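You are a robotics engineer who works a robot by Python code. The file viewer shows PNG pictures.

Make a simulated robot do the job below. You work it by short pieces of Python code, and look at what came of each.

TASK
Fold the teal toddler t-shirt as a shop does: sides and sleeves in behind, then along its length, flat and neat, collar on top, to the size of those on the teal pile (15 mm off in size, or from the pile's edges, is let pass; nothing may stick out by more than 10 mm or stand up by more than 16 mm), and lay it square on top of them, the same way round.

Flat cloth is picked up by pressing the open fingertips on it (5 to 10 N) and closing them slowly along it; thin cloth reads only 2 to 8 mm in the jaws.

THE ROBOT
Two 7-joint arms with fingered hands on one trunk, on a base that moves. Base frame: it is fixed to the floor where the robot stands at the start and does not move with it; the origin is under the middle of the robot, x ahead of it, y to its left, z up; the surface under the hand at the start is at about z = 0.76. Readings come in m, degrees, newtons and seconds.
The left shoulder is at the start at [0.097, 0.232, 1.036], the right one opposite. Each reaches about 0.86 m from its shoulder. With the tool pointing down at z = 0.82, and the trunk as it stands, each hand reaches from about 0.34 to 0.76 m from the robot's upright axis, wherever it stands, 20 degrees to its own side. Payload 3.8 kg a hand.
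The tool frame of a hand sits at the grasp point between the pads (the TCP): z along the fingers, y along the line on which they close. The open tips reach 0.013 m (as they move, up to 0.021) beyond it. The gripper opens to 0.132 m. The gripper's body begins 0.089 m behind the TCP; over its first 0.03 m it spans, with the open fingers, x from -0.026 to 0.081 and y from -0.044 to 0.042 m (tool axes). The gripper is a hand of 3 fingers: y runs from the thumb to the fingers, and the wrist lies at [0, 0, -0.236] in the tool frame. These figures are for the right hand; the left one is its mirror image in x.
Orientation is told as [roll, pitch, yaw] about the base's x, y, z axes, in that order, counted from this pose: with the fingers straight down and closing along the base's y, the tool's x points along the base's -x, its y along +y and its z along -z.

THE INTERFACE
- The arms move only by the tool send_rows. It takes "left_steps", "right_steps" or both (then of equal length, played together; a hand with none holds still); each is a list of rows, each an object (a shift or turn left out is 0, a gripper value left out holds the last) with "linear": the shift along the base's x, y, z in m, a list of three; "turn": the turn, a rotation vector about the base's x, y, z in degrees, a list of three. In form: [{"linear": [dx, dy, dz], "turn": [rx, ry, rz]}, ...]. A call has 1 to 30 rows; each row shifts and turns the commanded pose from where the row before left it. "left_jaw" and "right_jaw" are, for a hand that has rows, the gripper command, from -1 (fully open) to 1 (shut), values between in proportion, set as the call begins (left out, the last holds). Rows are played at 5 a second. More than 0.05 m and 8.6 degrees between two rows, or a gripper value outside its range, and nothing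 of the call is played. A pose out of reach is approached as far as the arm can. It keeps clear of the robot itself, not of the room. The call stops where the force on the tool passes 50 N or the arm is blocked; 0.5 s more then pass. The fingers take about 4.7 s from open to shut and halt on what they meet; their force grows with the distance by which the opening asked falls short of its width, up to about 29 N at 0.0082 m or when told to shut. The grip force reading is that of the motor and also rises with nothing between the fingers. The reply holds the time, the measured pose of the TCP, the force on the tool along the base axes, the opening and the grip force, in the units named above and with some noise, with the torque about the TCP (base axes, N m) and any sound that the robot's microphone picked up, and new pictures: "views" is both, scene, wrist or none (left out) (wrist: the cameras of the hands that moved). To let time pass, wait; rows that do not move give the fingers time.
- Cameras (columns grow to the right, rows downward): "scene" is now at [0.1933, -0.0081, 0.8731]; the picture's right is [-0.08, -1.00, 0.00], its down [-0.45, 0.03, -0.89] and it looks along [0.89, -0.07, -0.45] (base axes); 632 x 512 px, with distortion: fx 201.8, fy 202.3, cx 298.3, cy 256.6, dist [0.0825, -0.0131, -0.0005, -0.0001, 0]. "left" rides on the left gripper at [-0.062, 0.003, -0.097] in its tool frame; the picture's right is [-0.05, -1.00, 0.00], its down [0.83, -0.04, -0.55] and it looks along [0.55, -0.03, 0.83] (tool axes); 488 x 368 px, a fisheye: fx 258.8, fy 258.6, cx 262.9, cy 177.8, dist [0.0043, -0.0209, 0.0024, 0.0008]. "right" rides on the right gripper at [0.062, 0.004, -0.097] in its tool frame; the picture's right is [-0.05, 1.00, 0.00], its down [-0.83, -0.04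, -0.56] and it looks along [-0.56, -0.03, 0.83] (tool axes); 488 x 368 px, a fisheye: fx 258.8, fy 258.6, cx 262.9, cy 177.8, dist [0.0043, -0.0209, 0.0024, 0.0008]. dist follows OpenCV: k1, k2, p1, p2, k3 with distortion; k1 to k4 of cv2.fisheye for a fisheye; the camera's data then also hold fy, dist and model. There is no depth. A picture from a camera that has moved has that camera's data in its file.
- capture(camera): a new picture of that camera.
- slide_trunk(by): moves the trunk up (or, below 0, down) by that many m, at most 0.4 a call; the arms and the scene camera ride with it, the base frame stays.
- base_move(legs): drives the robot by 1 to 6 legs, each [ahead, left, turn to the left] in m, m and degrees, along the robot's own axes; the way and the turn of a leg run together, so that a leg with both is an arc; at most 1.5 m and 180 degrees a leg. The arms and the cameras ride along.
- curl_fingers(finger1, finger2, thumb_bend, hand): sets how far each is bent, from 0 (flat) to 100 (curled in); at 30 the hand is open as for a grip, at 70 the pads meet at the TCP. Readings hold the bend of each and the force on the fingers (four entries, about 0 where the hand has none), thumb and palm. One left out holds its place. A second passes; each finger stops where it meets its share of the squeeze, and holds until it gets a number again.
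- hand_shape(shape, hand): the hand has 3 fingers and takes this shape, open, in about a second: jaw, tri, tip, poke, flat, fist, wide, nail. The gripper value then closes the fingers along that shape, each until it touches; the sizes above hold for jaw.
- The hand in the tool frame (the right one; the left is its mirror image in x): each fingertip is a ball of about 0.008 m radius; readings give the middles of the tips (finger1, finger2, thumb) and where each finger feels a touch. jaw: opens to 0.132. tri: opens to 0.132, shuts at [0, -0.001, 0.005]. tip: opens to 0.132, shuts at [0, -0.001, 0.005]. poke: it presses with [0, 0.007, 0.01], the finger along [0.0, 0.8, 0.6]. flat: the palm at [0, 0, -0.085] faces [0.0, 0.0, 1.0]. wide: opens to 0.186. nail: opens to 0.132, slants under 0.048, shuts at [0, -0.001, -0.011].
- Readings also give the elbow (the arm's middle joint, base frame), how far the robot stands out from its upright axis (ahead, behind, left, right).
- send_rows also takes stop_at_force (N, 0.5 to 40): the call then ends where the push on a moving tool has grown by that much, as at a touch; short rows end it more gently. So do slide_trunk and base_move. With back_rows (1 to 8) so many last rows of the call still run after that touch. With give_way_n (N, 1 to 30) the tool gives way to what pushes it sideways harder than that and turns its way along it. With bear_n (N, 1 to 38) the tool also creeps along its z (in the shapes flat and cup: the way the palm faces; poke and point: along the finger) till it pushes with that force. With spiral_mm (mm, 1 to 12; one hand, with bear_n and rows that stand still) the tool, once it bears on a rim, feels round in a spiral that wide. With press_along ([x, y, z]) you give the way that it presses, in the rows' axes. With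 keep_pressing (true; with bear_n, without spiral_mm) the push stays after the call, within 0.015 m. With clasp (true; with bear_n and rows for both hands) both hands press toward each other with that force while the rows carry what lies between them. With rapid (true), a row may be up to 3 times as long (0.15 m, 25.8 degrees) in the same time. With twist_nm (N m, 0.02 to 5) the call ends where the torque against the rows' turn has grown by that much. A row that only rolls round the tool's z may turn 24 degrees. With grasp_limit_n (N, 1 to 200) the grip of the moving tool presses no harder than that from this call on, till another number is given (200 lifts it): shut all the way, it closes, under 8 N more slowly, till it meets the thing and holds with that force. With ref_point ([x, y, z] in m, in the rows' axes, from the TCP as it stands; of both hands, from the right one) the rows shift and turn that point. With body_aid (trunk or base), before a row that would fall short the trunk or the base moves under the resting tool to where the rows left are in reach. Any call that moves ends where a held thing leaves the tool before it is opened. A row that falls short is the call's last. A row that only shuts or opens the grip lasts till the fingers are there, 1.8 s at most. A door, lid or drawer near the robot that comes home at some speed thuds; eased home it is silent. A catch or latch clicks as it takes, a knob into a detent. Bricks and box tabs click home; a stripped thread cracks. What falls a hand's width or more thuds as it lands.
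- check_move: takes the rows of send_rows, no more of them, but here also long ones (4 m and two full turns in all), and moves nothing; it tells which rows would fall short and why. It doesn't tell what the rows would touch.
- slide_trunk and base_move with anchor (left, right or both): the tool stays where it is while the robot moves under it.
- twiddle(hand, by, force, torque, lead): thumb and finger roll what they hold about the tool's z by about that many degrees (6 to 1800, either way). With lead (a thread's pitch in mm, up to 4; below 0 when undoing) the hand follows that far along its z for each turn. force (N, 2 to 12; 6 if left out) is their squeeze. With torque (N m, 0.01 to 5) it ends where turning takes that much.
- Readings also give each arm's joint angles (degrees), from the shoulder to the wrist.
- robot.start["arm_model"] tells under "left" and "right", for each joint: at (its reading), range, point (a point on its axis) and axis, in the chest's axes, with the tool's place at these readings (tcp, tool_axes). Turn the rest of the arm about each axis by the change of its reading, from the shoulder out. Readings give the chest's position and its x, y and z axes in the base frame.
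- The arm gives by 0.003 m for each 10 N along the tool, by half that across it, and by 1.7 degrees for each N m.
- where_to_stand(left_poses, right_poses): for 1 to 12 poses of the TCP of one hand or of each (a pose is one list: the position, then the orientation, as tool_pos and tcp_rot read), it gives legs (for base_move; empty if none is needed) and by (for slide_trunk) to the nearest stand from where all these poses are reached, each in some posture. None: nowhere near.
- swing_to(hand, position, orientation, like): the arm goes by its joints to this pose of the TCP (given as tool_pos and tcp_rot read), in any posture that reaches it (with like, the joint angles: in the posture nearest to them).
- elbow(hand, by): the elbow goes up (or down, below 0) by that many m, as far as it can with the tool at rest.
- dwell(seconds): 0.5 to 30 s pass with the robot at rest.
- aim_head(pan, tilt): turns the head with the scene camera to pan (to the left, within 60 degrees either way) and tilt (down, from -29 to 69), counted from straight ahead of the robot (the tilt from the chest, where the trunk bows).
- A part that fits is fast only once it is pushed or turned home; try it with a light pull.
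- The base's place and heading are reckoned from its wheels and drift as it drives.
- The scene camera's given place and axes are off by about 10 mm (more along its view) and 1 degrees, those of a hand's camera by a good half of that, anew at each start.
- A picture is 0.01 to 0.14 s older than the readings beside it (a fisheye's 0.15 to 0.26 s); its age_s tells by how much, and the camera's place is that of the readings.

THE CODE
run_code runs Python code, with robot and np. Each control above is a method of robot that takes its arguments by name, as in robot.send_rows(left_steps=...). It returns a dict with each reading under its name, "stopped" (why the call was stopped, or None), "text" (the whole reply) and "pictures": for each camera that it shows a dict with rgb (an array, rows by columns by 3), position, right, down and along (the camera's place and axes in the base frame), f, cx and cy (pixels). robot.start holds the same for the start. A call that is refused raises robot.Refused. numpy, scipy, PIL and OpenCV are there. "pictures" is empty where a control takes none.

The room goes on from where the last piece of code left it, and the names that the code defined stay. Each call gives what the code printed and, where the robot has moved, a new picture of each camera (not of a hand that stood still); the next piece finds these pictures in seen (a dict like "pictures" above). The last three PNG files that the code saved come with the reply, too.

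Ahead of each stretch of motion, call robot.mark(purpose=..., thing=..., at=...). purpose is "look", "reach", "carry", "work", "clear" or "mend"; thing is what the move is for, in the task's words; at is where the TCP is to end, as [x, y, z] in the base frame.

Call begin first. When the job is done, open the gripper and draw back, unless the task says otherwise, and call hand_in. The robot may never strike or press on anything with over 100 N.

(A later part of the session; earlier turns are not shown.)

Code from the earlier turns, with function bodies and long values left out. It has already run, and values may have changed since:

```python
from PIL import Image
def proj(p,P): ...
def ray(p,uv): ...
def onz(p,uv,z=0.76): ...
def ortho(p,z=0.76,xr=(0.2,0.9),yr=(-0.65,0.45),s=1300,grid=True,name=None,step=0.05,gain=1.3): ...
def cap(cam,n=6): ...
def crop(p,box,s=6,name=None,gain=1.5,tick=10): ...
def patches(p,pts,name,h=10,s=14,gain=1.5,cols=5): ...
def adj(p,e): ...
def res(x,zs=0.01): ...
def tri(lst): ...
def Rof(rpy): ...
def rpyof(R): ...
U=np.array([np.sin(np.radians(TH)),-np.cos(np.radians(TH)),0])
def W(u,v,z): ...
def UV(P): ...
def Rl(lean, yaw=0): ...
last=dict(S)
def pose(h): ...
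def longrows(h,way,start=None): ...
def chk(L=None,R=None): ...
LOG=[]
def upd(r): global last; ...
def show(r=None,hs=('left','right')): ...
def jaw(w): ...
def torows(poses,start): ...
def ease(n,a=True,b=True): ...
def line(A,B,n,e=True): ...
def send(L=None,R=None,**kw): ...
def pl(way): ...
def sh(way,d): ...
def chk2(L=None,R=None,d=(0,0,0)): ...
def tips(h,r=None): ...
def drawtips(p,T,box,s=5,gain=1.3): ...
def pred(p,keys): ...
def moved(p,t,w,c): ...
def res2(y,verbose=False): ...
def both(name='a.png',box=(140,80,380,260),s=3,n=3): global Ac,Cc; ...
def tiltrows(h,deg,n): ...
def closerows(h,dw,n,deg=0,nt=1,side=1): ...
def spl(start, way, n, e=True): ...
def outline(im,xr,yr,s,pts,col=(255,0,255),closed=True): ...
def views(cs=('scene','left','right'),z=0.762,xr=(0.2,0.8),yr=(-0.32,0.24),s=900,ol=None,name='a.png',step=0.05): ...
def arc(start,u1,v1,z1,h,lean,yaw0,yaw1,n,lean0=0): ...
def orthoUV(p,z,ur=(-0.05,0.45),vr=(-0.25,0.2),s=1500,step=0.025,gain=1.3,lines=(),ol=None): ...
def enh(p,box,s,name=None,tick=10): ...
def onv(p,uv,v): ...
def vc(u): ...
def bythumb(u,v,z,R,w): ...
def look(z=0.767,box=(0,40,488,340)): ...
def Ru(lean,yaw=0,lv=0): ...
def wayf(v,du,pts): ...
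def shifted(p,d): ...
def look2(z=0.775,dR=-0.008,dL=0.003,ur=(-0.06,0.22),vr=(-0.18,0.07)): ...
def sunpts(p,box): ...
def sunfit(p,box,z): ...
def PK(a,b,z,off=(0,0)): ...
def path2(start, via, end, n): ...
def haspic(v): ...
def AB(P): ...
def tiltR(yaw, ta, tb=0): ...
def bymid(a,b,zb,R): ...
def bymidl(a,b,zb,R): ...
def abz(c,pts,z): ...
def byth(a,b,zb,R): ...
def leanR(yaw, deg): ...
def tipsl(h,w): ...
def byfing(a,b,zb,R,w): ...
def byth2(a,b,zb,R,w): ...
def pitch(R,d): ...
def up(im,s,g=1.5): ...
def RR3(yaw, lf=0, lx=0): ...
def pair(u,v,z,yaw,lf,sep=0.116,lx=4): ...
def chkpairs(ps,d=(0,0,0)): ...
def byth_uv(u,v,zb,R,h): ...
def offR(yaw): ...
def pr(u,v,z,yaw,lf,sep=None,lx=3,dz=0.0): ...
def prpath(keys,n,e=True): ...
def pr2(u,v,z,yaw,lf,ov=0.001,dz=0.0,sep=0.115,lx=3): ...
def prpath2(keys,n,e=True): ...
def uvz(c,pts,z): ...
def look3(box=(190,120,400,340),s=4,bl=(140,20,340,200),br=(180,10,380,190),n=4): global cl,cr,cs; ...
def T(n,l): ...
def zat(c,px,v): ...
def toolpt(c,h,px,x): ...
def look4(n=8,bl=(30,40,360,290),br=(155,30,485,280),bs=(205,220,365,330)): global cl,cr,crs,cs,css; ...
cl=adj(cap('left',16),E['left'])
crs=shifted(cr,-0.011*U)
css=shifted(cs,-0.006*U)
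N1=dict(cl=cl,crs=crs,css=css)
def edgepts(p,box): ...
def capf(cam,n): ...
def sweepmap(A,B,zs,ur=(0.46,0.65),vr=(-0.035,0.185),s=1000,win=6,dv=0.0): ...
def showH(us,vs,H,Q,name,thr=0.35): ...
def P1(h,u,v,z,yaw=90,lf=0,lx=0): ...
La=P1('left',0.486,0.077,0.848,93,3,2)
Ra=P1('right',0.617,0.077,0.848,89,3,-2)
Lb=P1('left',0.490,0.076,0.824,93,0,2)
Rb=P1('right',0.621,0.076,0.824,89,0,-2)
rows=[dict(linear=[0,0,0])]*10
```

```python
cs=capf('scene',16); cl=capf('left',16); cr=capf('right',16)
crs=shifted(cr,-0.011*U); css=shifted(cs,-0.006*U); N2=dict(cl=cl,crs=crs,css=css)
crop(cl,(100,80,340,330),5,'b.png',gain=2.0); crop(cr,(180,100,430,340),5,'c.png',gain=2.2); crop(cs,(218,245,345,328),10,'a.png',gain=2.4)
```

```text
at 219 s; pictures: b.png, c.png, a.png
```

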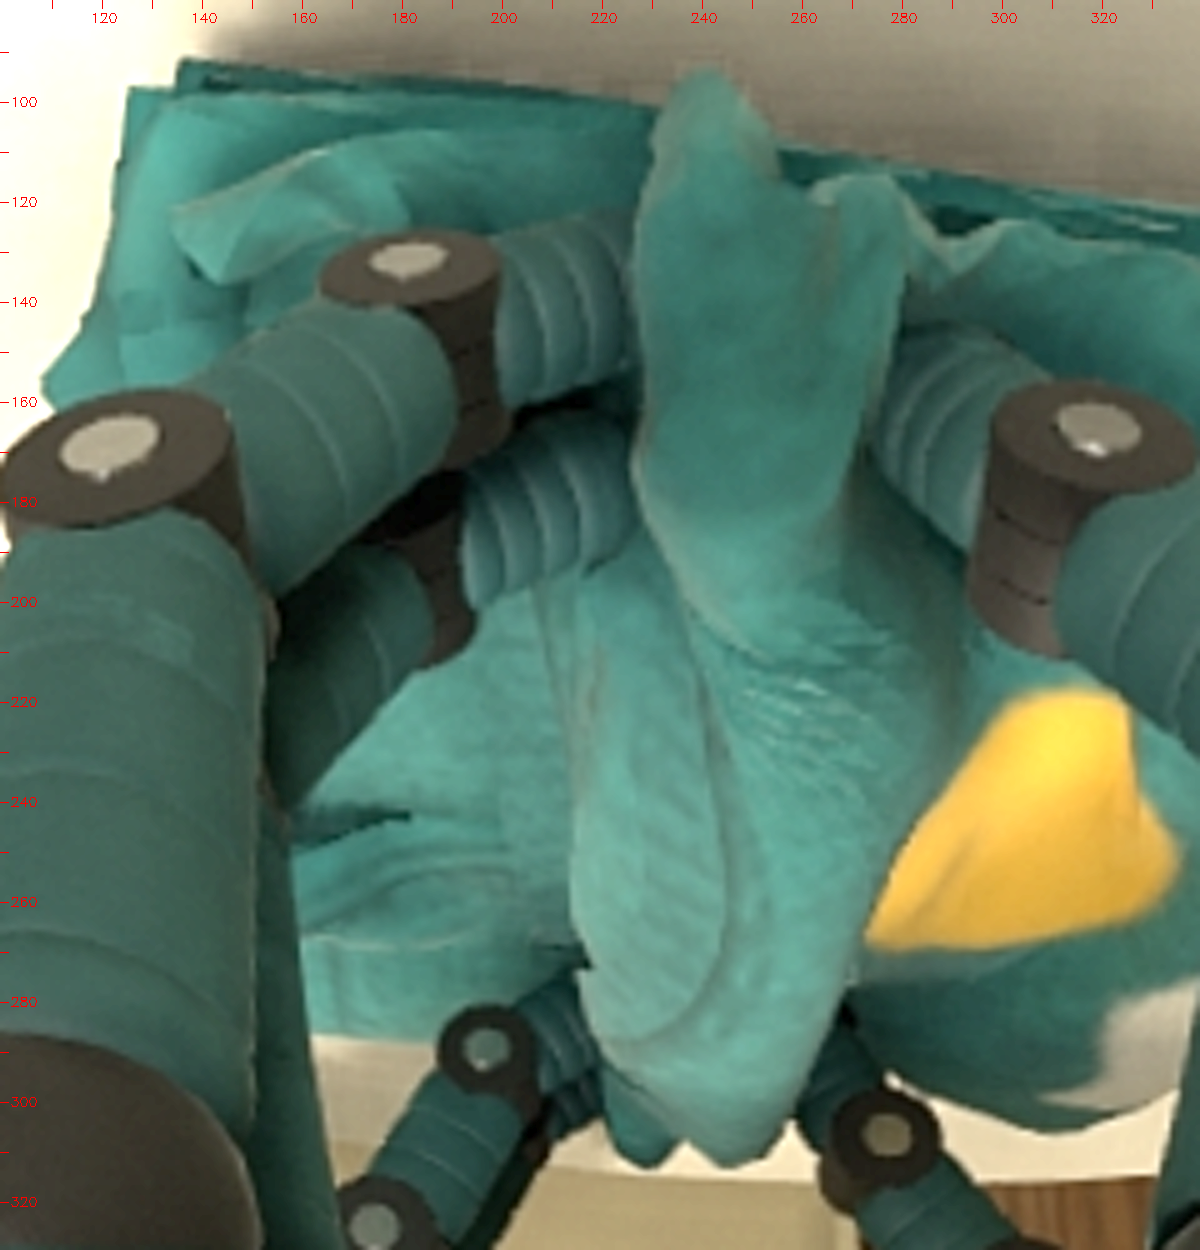

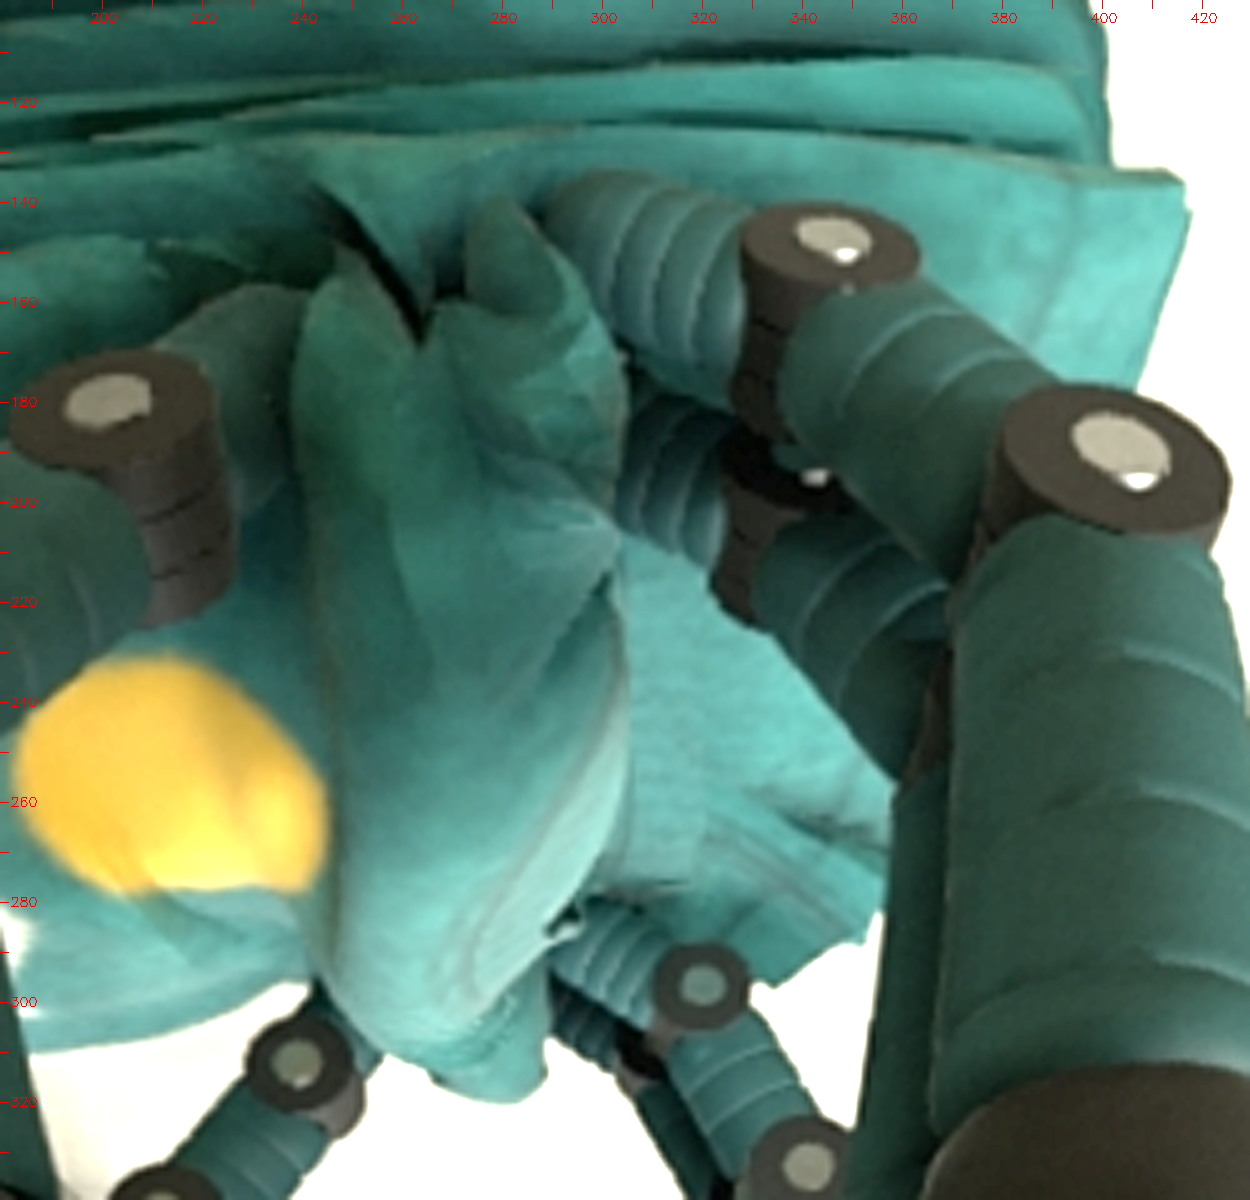

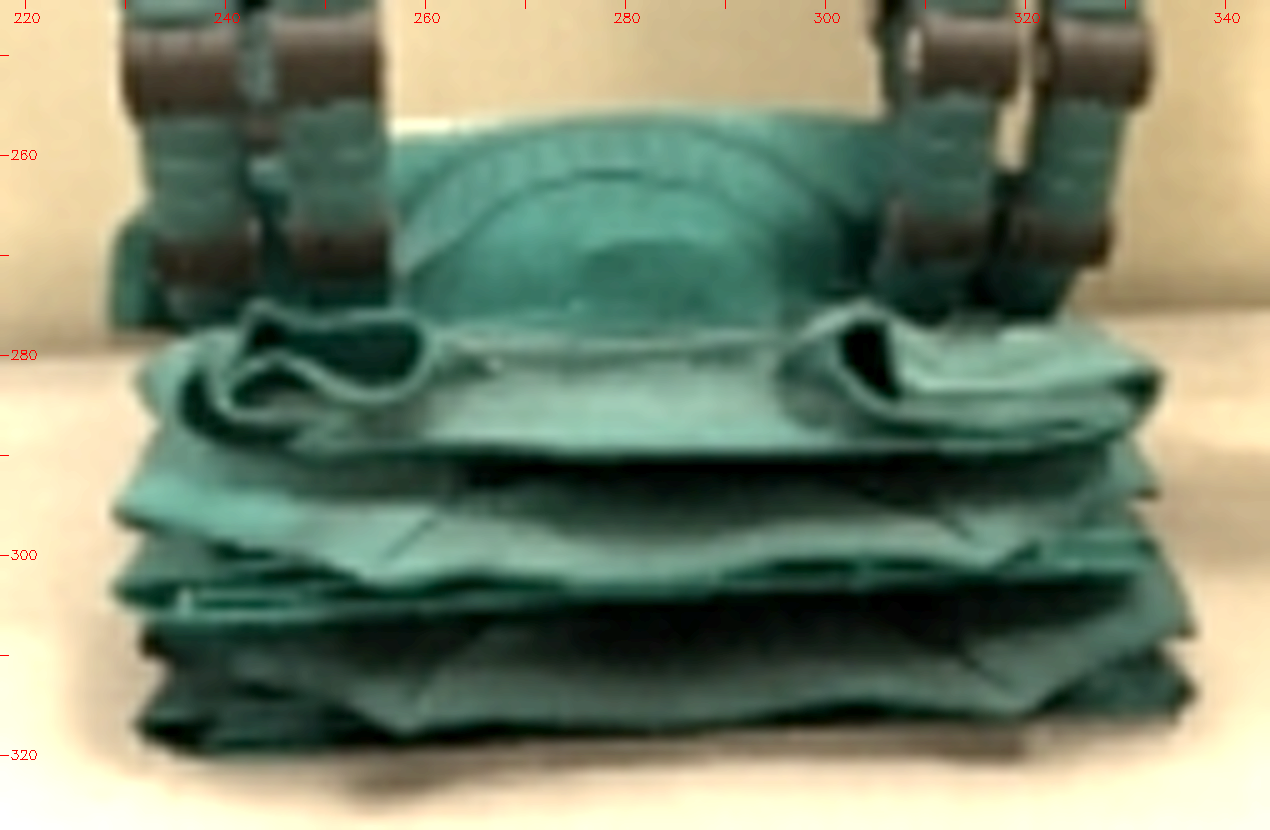

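```python
robot.mark(purpose='mend',thing='teal t-shirt',at=[0.6097,-0.3225,0.847])
rows=[dict(linear=[0,0,d]) for d in (0.007,0.008,0.007,0.005)]+[dict(linear=[0,0,0])]*14
r=upd(robot.send_rows(left_steps=rows,right_steps=rows,left_jaw=-1,right_jaw=-1,grasp_limit_n=200)); show()
look4(bl=(60,40,440,300),br=(70,30,450,290))
```

```text
t 223.1 stopped None
left [0.6103, -0.3219, 0.8451] uv [0.49   0.0766] [-0.2, 2.2, 97.9] F [0.4, 0.4, 0.0] w 0.131 g 0.0 
   ff [0.0, 0.0, 0.0, 0.0, 0.0, 0.1] tips [[-0.012, 0.0744, 0.0053], [0.0121, 0.074, 0.0061], [0.0006, -0.0754, 0.0044]] 
   q [126.7, 47.8, -85.1, 79.8, -77.2, 84.5, 67.0] elb [0.431, -0.073, 1.0928]
right [0.6229, -0.4634, 0.8424] uv [0.6321 0.0773] [-0.3, -2.2, 93.7] F [-0.2, 0.0, 0.0] w 0.131 g 0.1 
   ff [0.0, 0.0, 0.0, 0.0, 0.0, 0.0] tips [[0.0119, 0.0742, 0.0047], [-0.0123, 0.0742, 0.0047], [-0.0005, -0.0755, 0.0043]] 
   q [115.6, 45.3, -66.6, 76.3, 90.6, -95.6, -127.2] elb [0.4339, -0.7018, 1.0399]
at 223 s; pictures: scene, right, left, a.png, b.png, c.png
```

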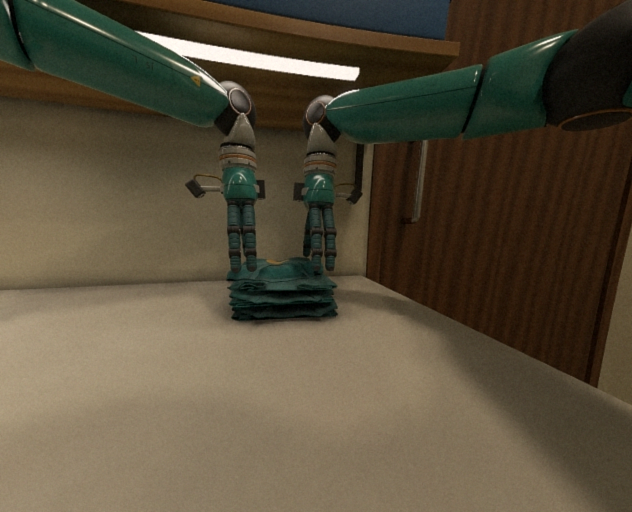

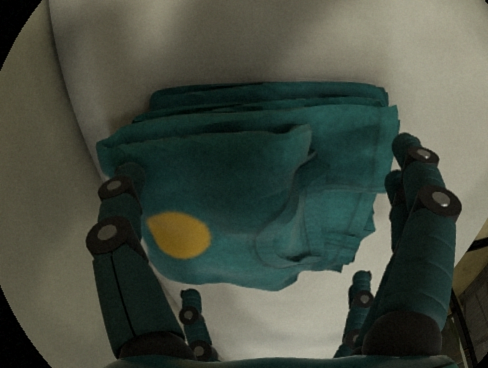

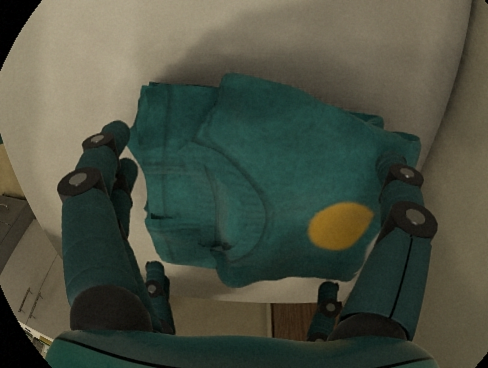

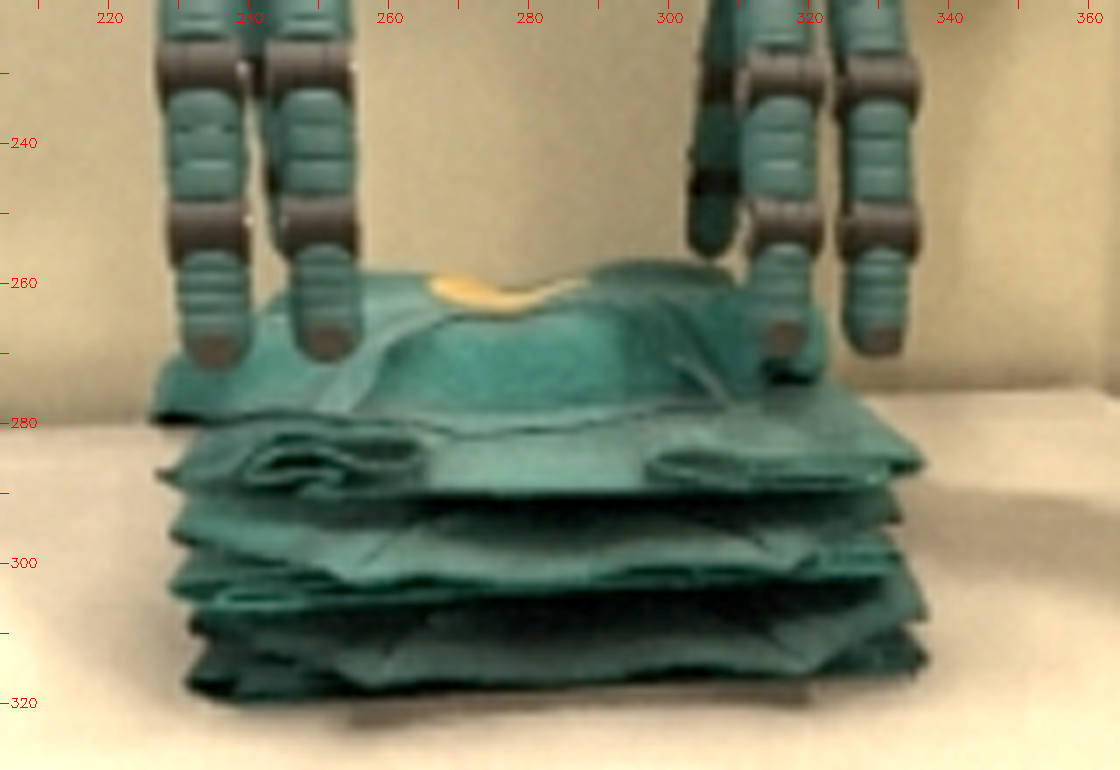

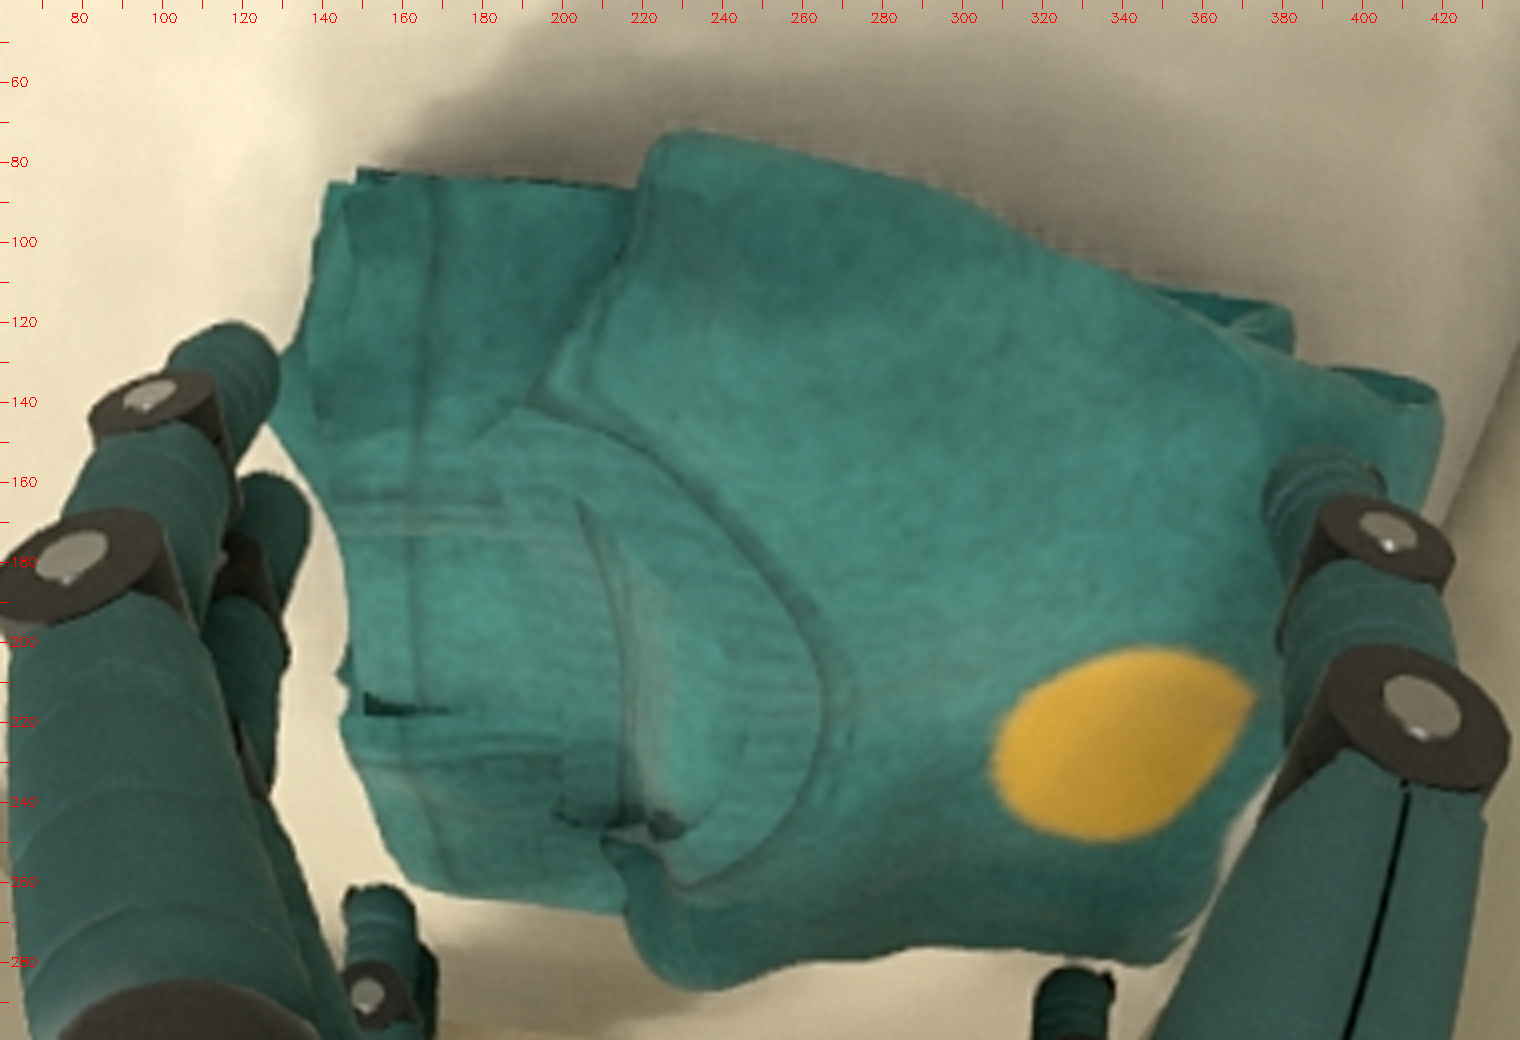

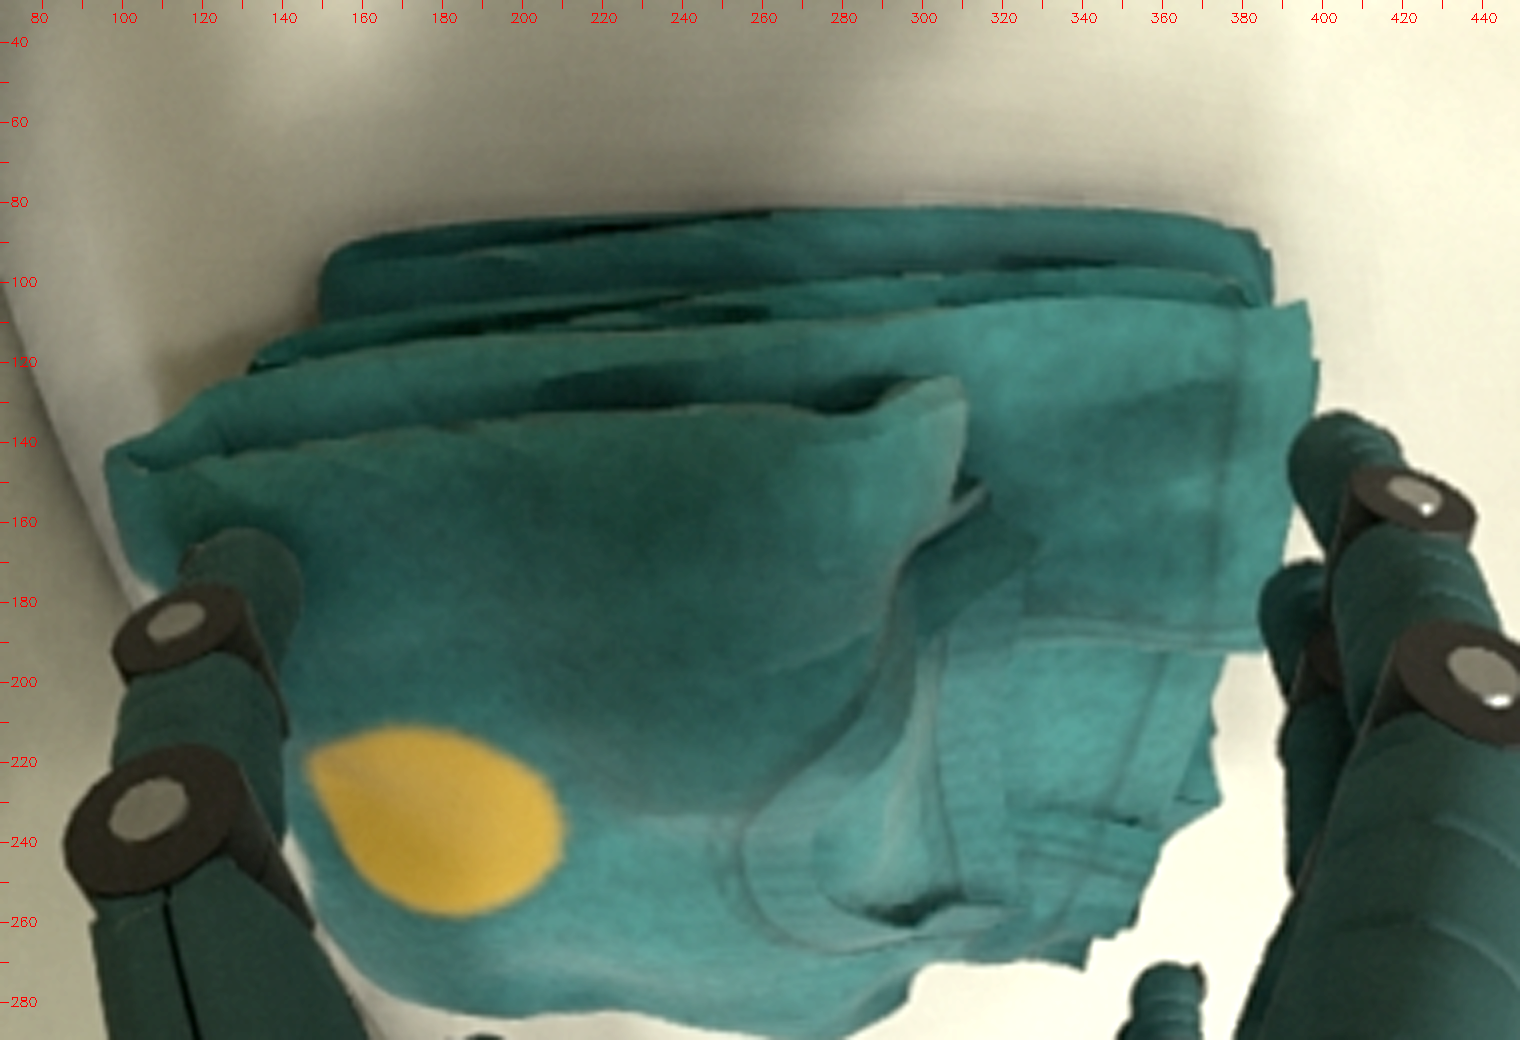

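```python
cs=capf('scene',16); cl=capf('left',16); cr=capf('right',16)
crs=shifted(cr,-0.011*U); css=shifted(cs,-0.006*U); N3=dict(cl=cl,crs=crs,css=css)
Image.fromarray(np.hstack([orthoUV(cl,0.81,(0.44,0.67),(-0.05,0.22),3000,gain=1.7),orthoUV(crs,0.81,(0.44,0.67),(-0.05,0.22),3000,gain=1.7)])).save('a.png')
T('tipL',[(cl,(176,153)),(crs,(326,257))])
T('tipR',[(cl,(198,243)),(crs,(330,166))])
T('neck front',[(cl,(266,215)),(crs,(255,240))])
T('sun near',[(cl,(306.5,231)),(crs,(211,237))])
T('flapR inner',[(cl,(150,218)),(crs,(385,192)),(css,(297,287))])
T('flapL inner',[(cl,(144,173)),(crs,(359,239)),(css,(265,288))])
T('hemR',[(crs,(396,104.5)),(css,(337,286))])
T('hemL',[(cl,(146,88)),(css,(227,287.5))])
T('shL',[(cl,(228,73)),(css,(226,279))])
T('shR',[(crs,(310,125)),(css,(322,272))])
print('pile top-shirt hem corner L',uvz(cl,[(142,85)],0.782),'bottom',uvz(cl,[(149,81)],0.764))
print('before', uvz(N1['cl'],[(28,113)],0.782),uvz(N1['cl'],[(36,107)],0.764))
print('pile far L',uvz(cl,[(382,118)],0.77),'before',uvz(N1['cl'],[(264,79)],0.77))
print('pile far R',uvz(crs,[(150,97)],0.77),uvz(crs,[(133,118)],0.787),'before',uvz(N1['crs'],[(269,66)],0.77),uvz(N1['crs'],[(248,86)],0.787))
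print('pile near R',uvz(crs,[(387,92)],0.766))
print('my fold',uvz(cl,[(418,137),(420,150)],0.81),uvz(crs,[(96,143),(101,170)],0.81))
```

```text
tipL [0.5065 0.0294] 0.8135 [[2.4, -0.3], [1.7, 0.3]]
tipR [0.6009 0.0365] 0.8087 [[0.4, -0.0], [0.5, 0.0]]
neck front [0.547  0.0901] 0.8217 [[0.1, 0.0], [0.1, -0.0]]
sun near [0.5568 0.121 ] 0.8259 [[0.1, 0.0], [0.1, -0.0]]
flapR inner [ 0.5753 -0.0067] 0.8082 [[-2.7, -0.8], [-3.1, -0.6], [0.6, -0.6]]
flapL inner [0.5252 0.0012] 0.8087 [[1.2, -3.7], [1.6, -2.2], [0.3, -2.0]]
hemR [ 0.6417 -0.0044] 0.8053 [[-0.6, 1.4], [0.6, 0.1]]
hemL [0.4664 0.0084] 0.8069 [[0.2, 1.0], [-0.5, 0.1]]
shL [0.4557 0.0589] 0.8079 [[0.2, 1.4], [-0.5, 0.1]]
shR [0.6328 0.0528] 0.8159 [[-0.7, 2.3], [0.7, 0.3]]
pile top-shirt hem corner L [[471.0, -6.0]] bottom [[473.0, -8.0]]
before [[473.0, -18.0]] [[475.0, -18.0]]
pile far L [[483.0, 179.0]] before [[482.0, 167.0]]
pile far R [[646.0, 162.0]] [[638.0, 171.0]] before [[645.0, 154.0]] [[633.0, 165.0]]
pile near R [[638.0, -17.0]]
my fold [[478.0, 189.0], [488.0, 196.0]] [[633.0, 193.0], [611.0, 199.0]]
at 223 s; pictures: a.png
```

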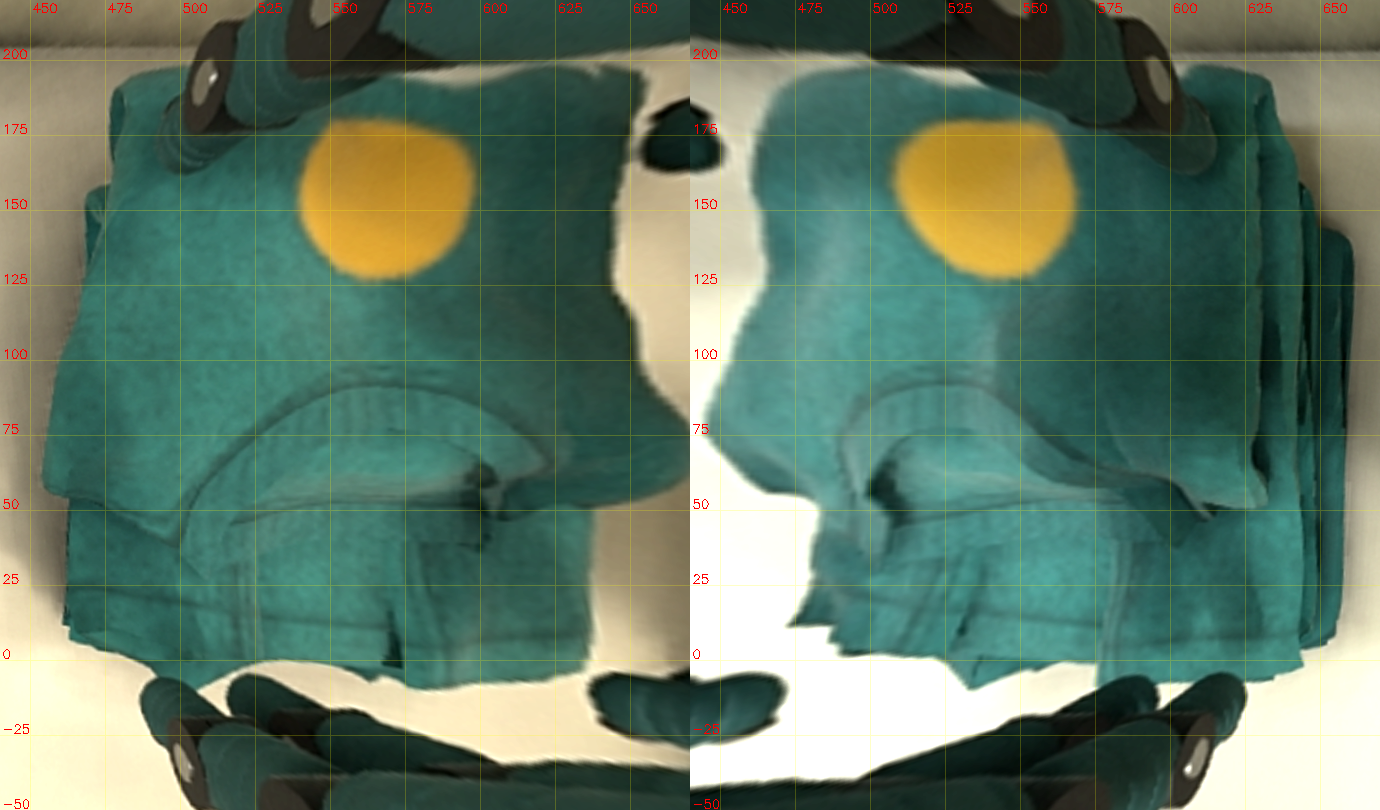

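```python
A=capf('left',40); B=shifted(capf('right',40),-0.011*U)
zs=np.arange(0.795,0.845,0.0007)
us,vs,H,Q=sweepmap(A,B,zs,ur=(0.445,0.655),vr=(-0.025,0.205),dv=-0.0003,win=5)
showH(us,vs,H,Q,'a.png',thr=0.3)
crop(A,(130,60,300,200),8,'b.png',gain=2.0); crop(B,(240,95,410,230),8,'c.png',gain=2.2);
```

```text
at 223 s; pictures: a.png, b.png, c.png
```

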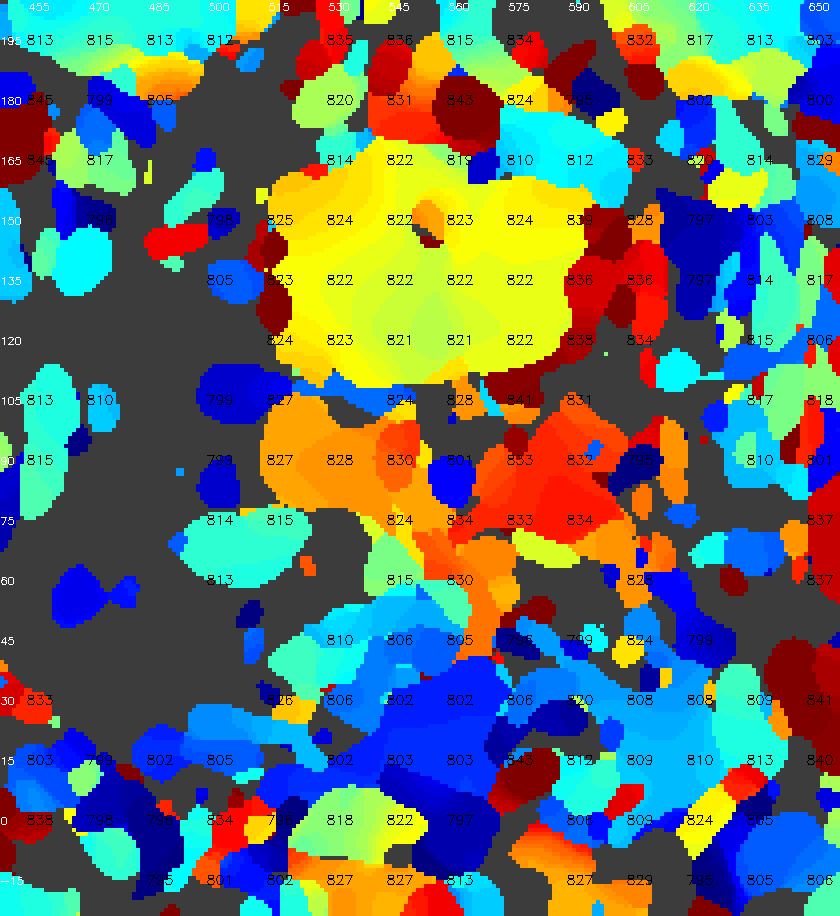

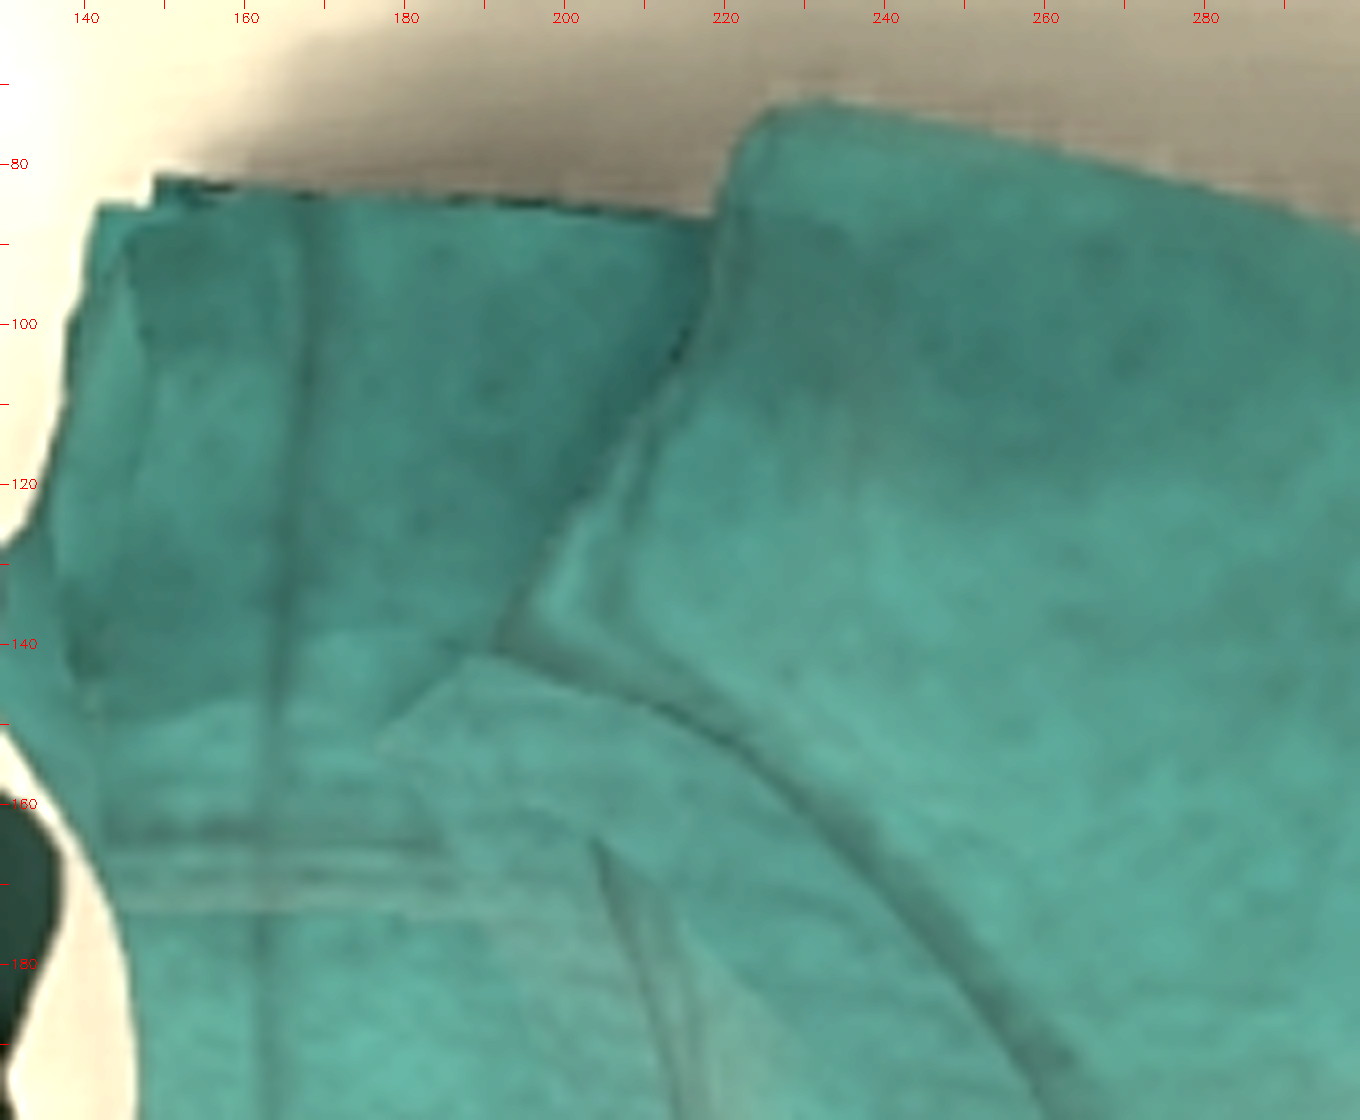

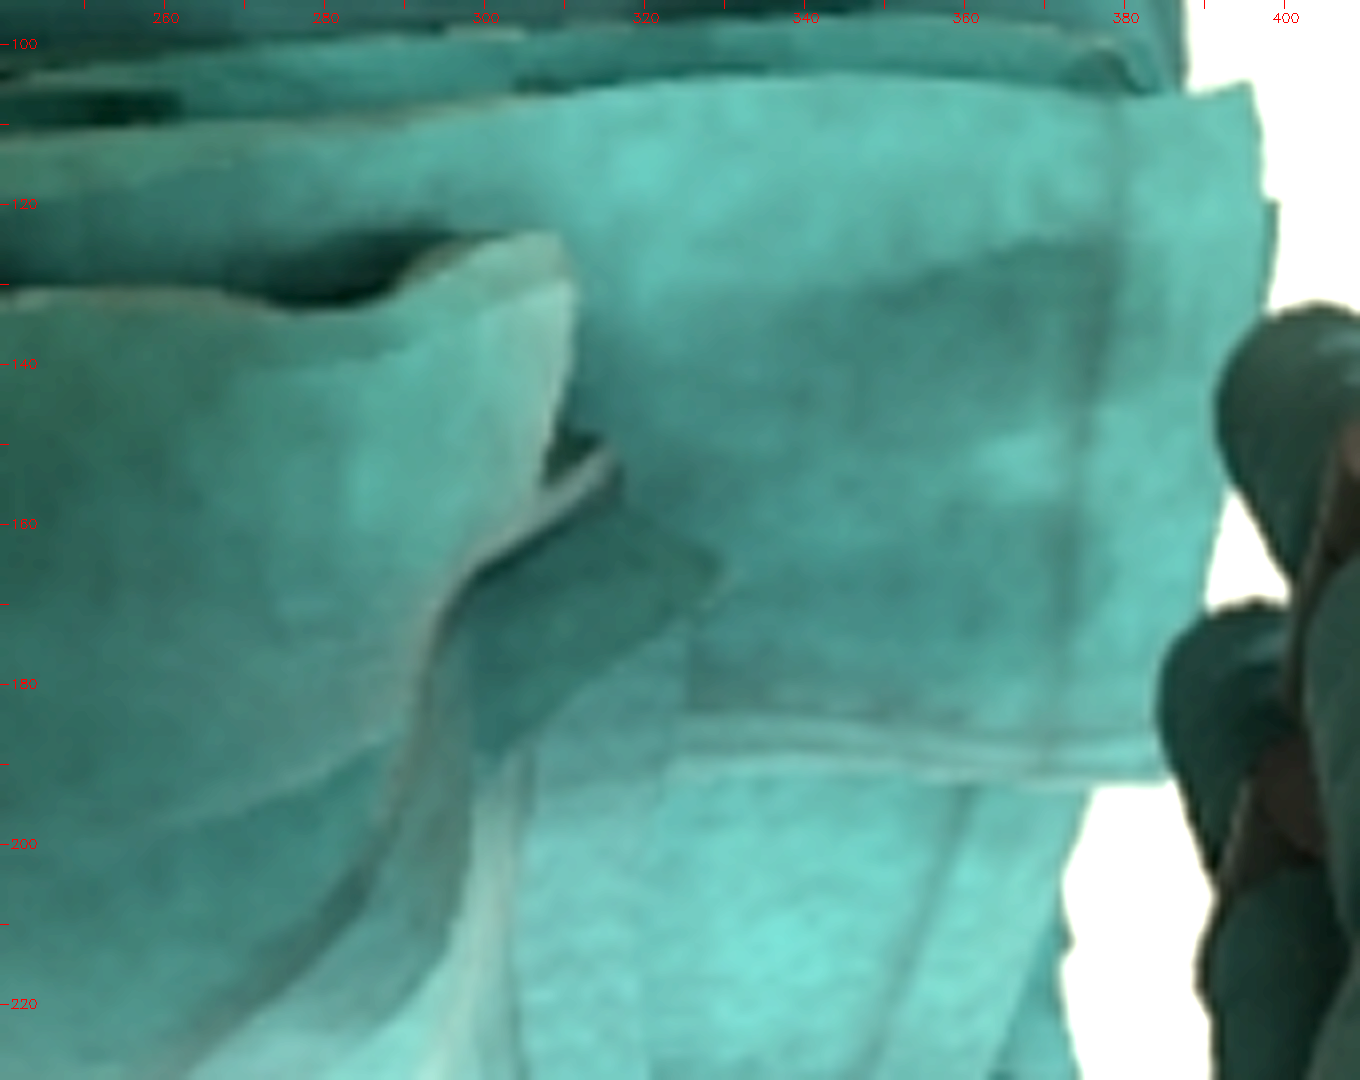

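```python
Lp=P1('left',0.488,0.070,0.8215,90,2,2); Rp=P1('right',0.615,0.071,0.821,90,2,-2)
robot.mark(purpose='mend',thing='teal t-shirt',at=[float(a) for a in Lp[0]])
La=P1('left',0.489,0.072,0.861,92,13,2); Ra=P1('right',0.618,0.072,0.861,89,13,-2)
Lb=P1('left',0.488,0.068,0.868,90,19,2); Rb=P1('right',0.615,0.068,0.868,90,19,-2)
r=send(line(pose('left'),La,3,e=False),line(pose('right'),Ra,3,e=False))
Lc=P1('left',0.488,0.069,0.862,90,14,2); Rc=P1('right',0.615,0.070,0.862,90,14,-2)
r=send(line(pose('left'),Lb,4)+line(Lb,Lc,13),line(pose('right'),Rb,4)+line(Rb,Rc,13),left_jaw=jaw(0.038),right_jaw=jaw(0.038)); show()
look4(bl=(60,40,440,300),br=(70,30,450,290))
```

```text
t 227.9 stopped None
left [0.6022, -0.3195, 0.8615] uv [0.487  0.0687] [-13.9, 1.4, 94.7] F [0.0, 0.4, 0.0] w 0.0385 g 0.0 
   ff [0.0, 0.0, 0.0, 0.0, 0.0, 0.0] tips [[-0.0116, 0.0276, 0.005], [0.0119, 0.0273, 0.005], [0.0006, -0.0273, 0.0031]] 
   q [129.9, 53.2, -86.6, 96.5, -89.0, 79.5, 77.2] elb [0.4191, -0.0479, 1.114]
right [0.6166, -0.458, 0.8617] uv [0.6262 0.0715] [-14.5, -2.0, 94.6] F [0.1, -0.1, -0.2] w 0.0365 g 0.1 
   ff [0.1, 0.1, 0.0, 0.1, 0.0, 0.0] tips [[0.0115, 0.0273, 0.006], [-0.0121, 0.0254, 0.0058], [-0.0001, -0.0279, 0.004]] 
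   q [115.1, 51.4, -65.7, 94.2, 81.1, -89.9, -116.6] elb [0.4239, -0.734, 1.0471]
at 228 s; pictures: scene, right, left, a.png, b.png, c.png
```

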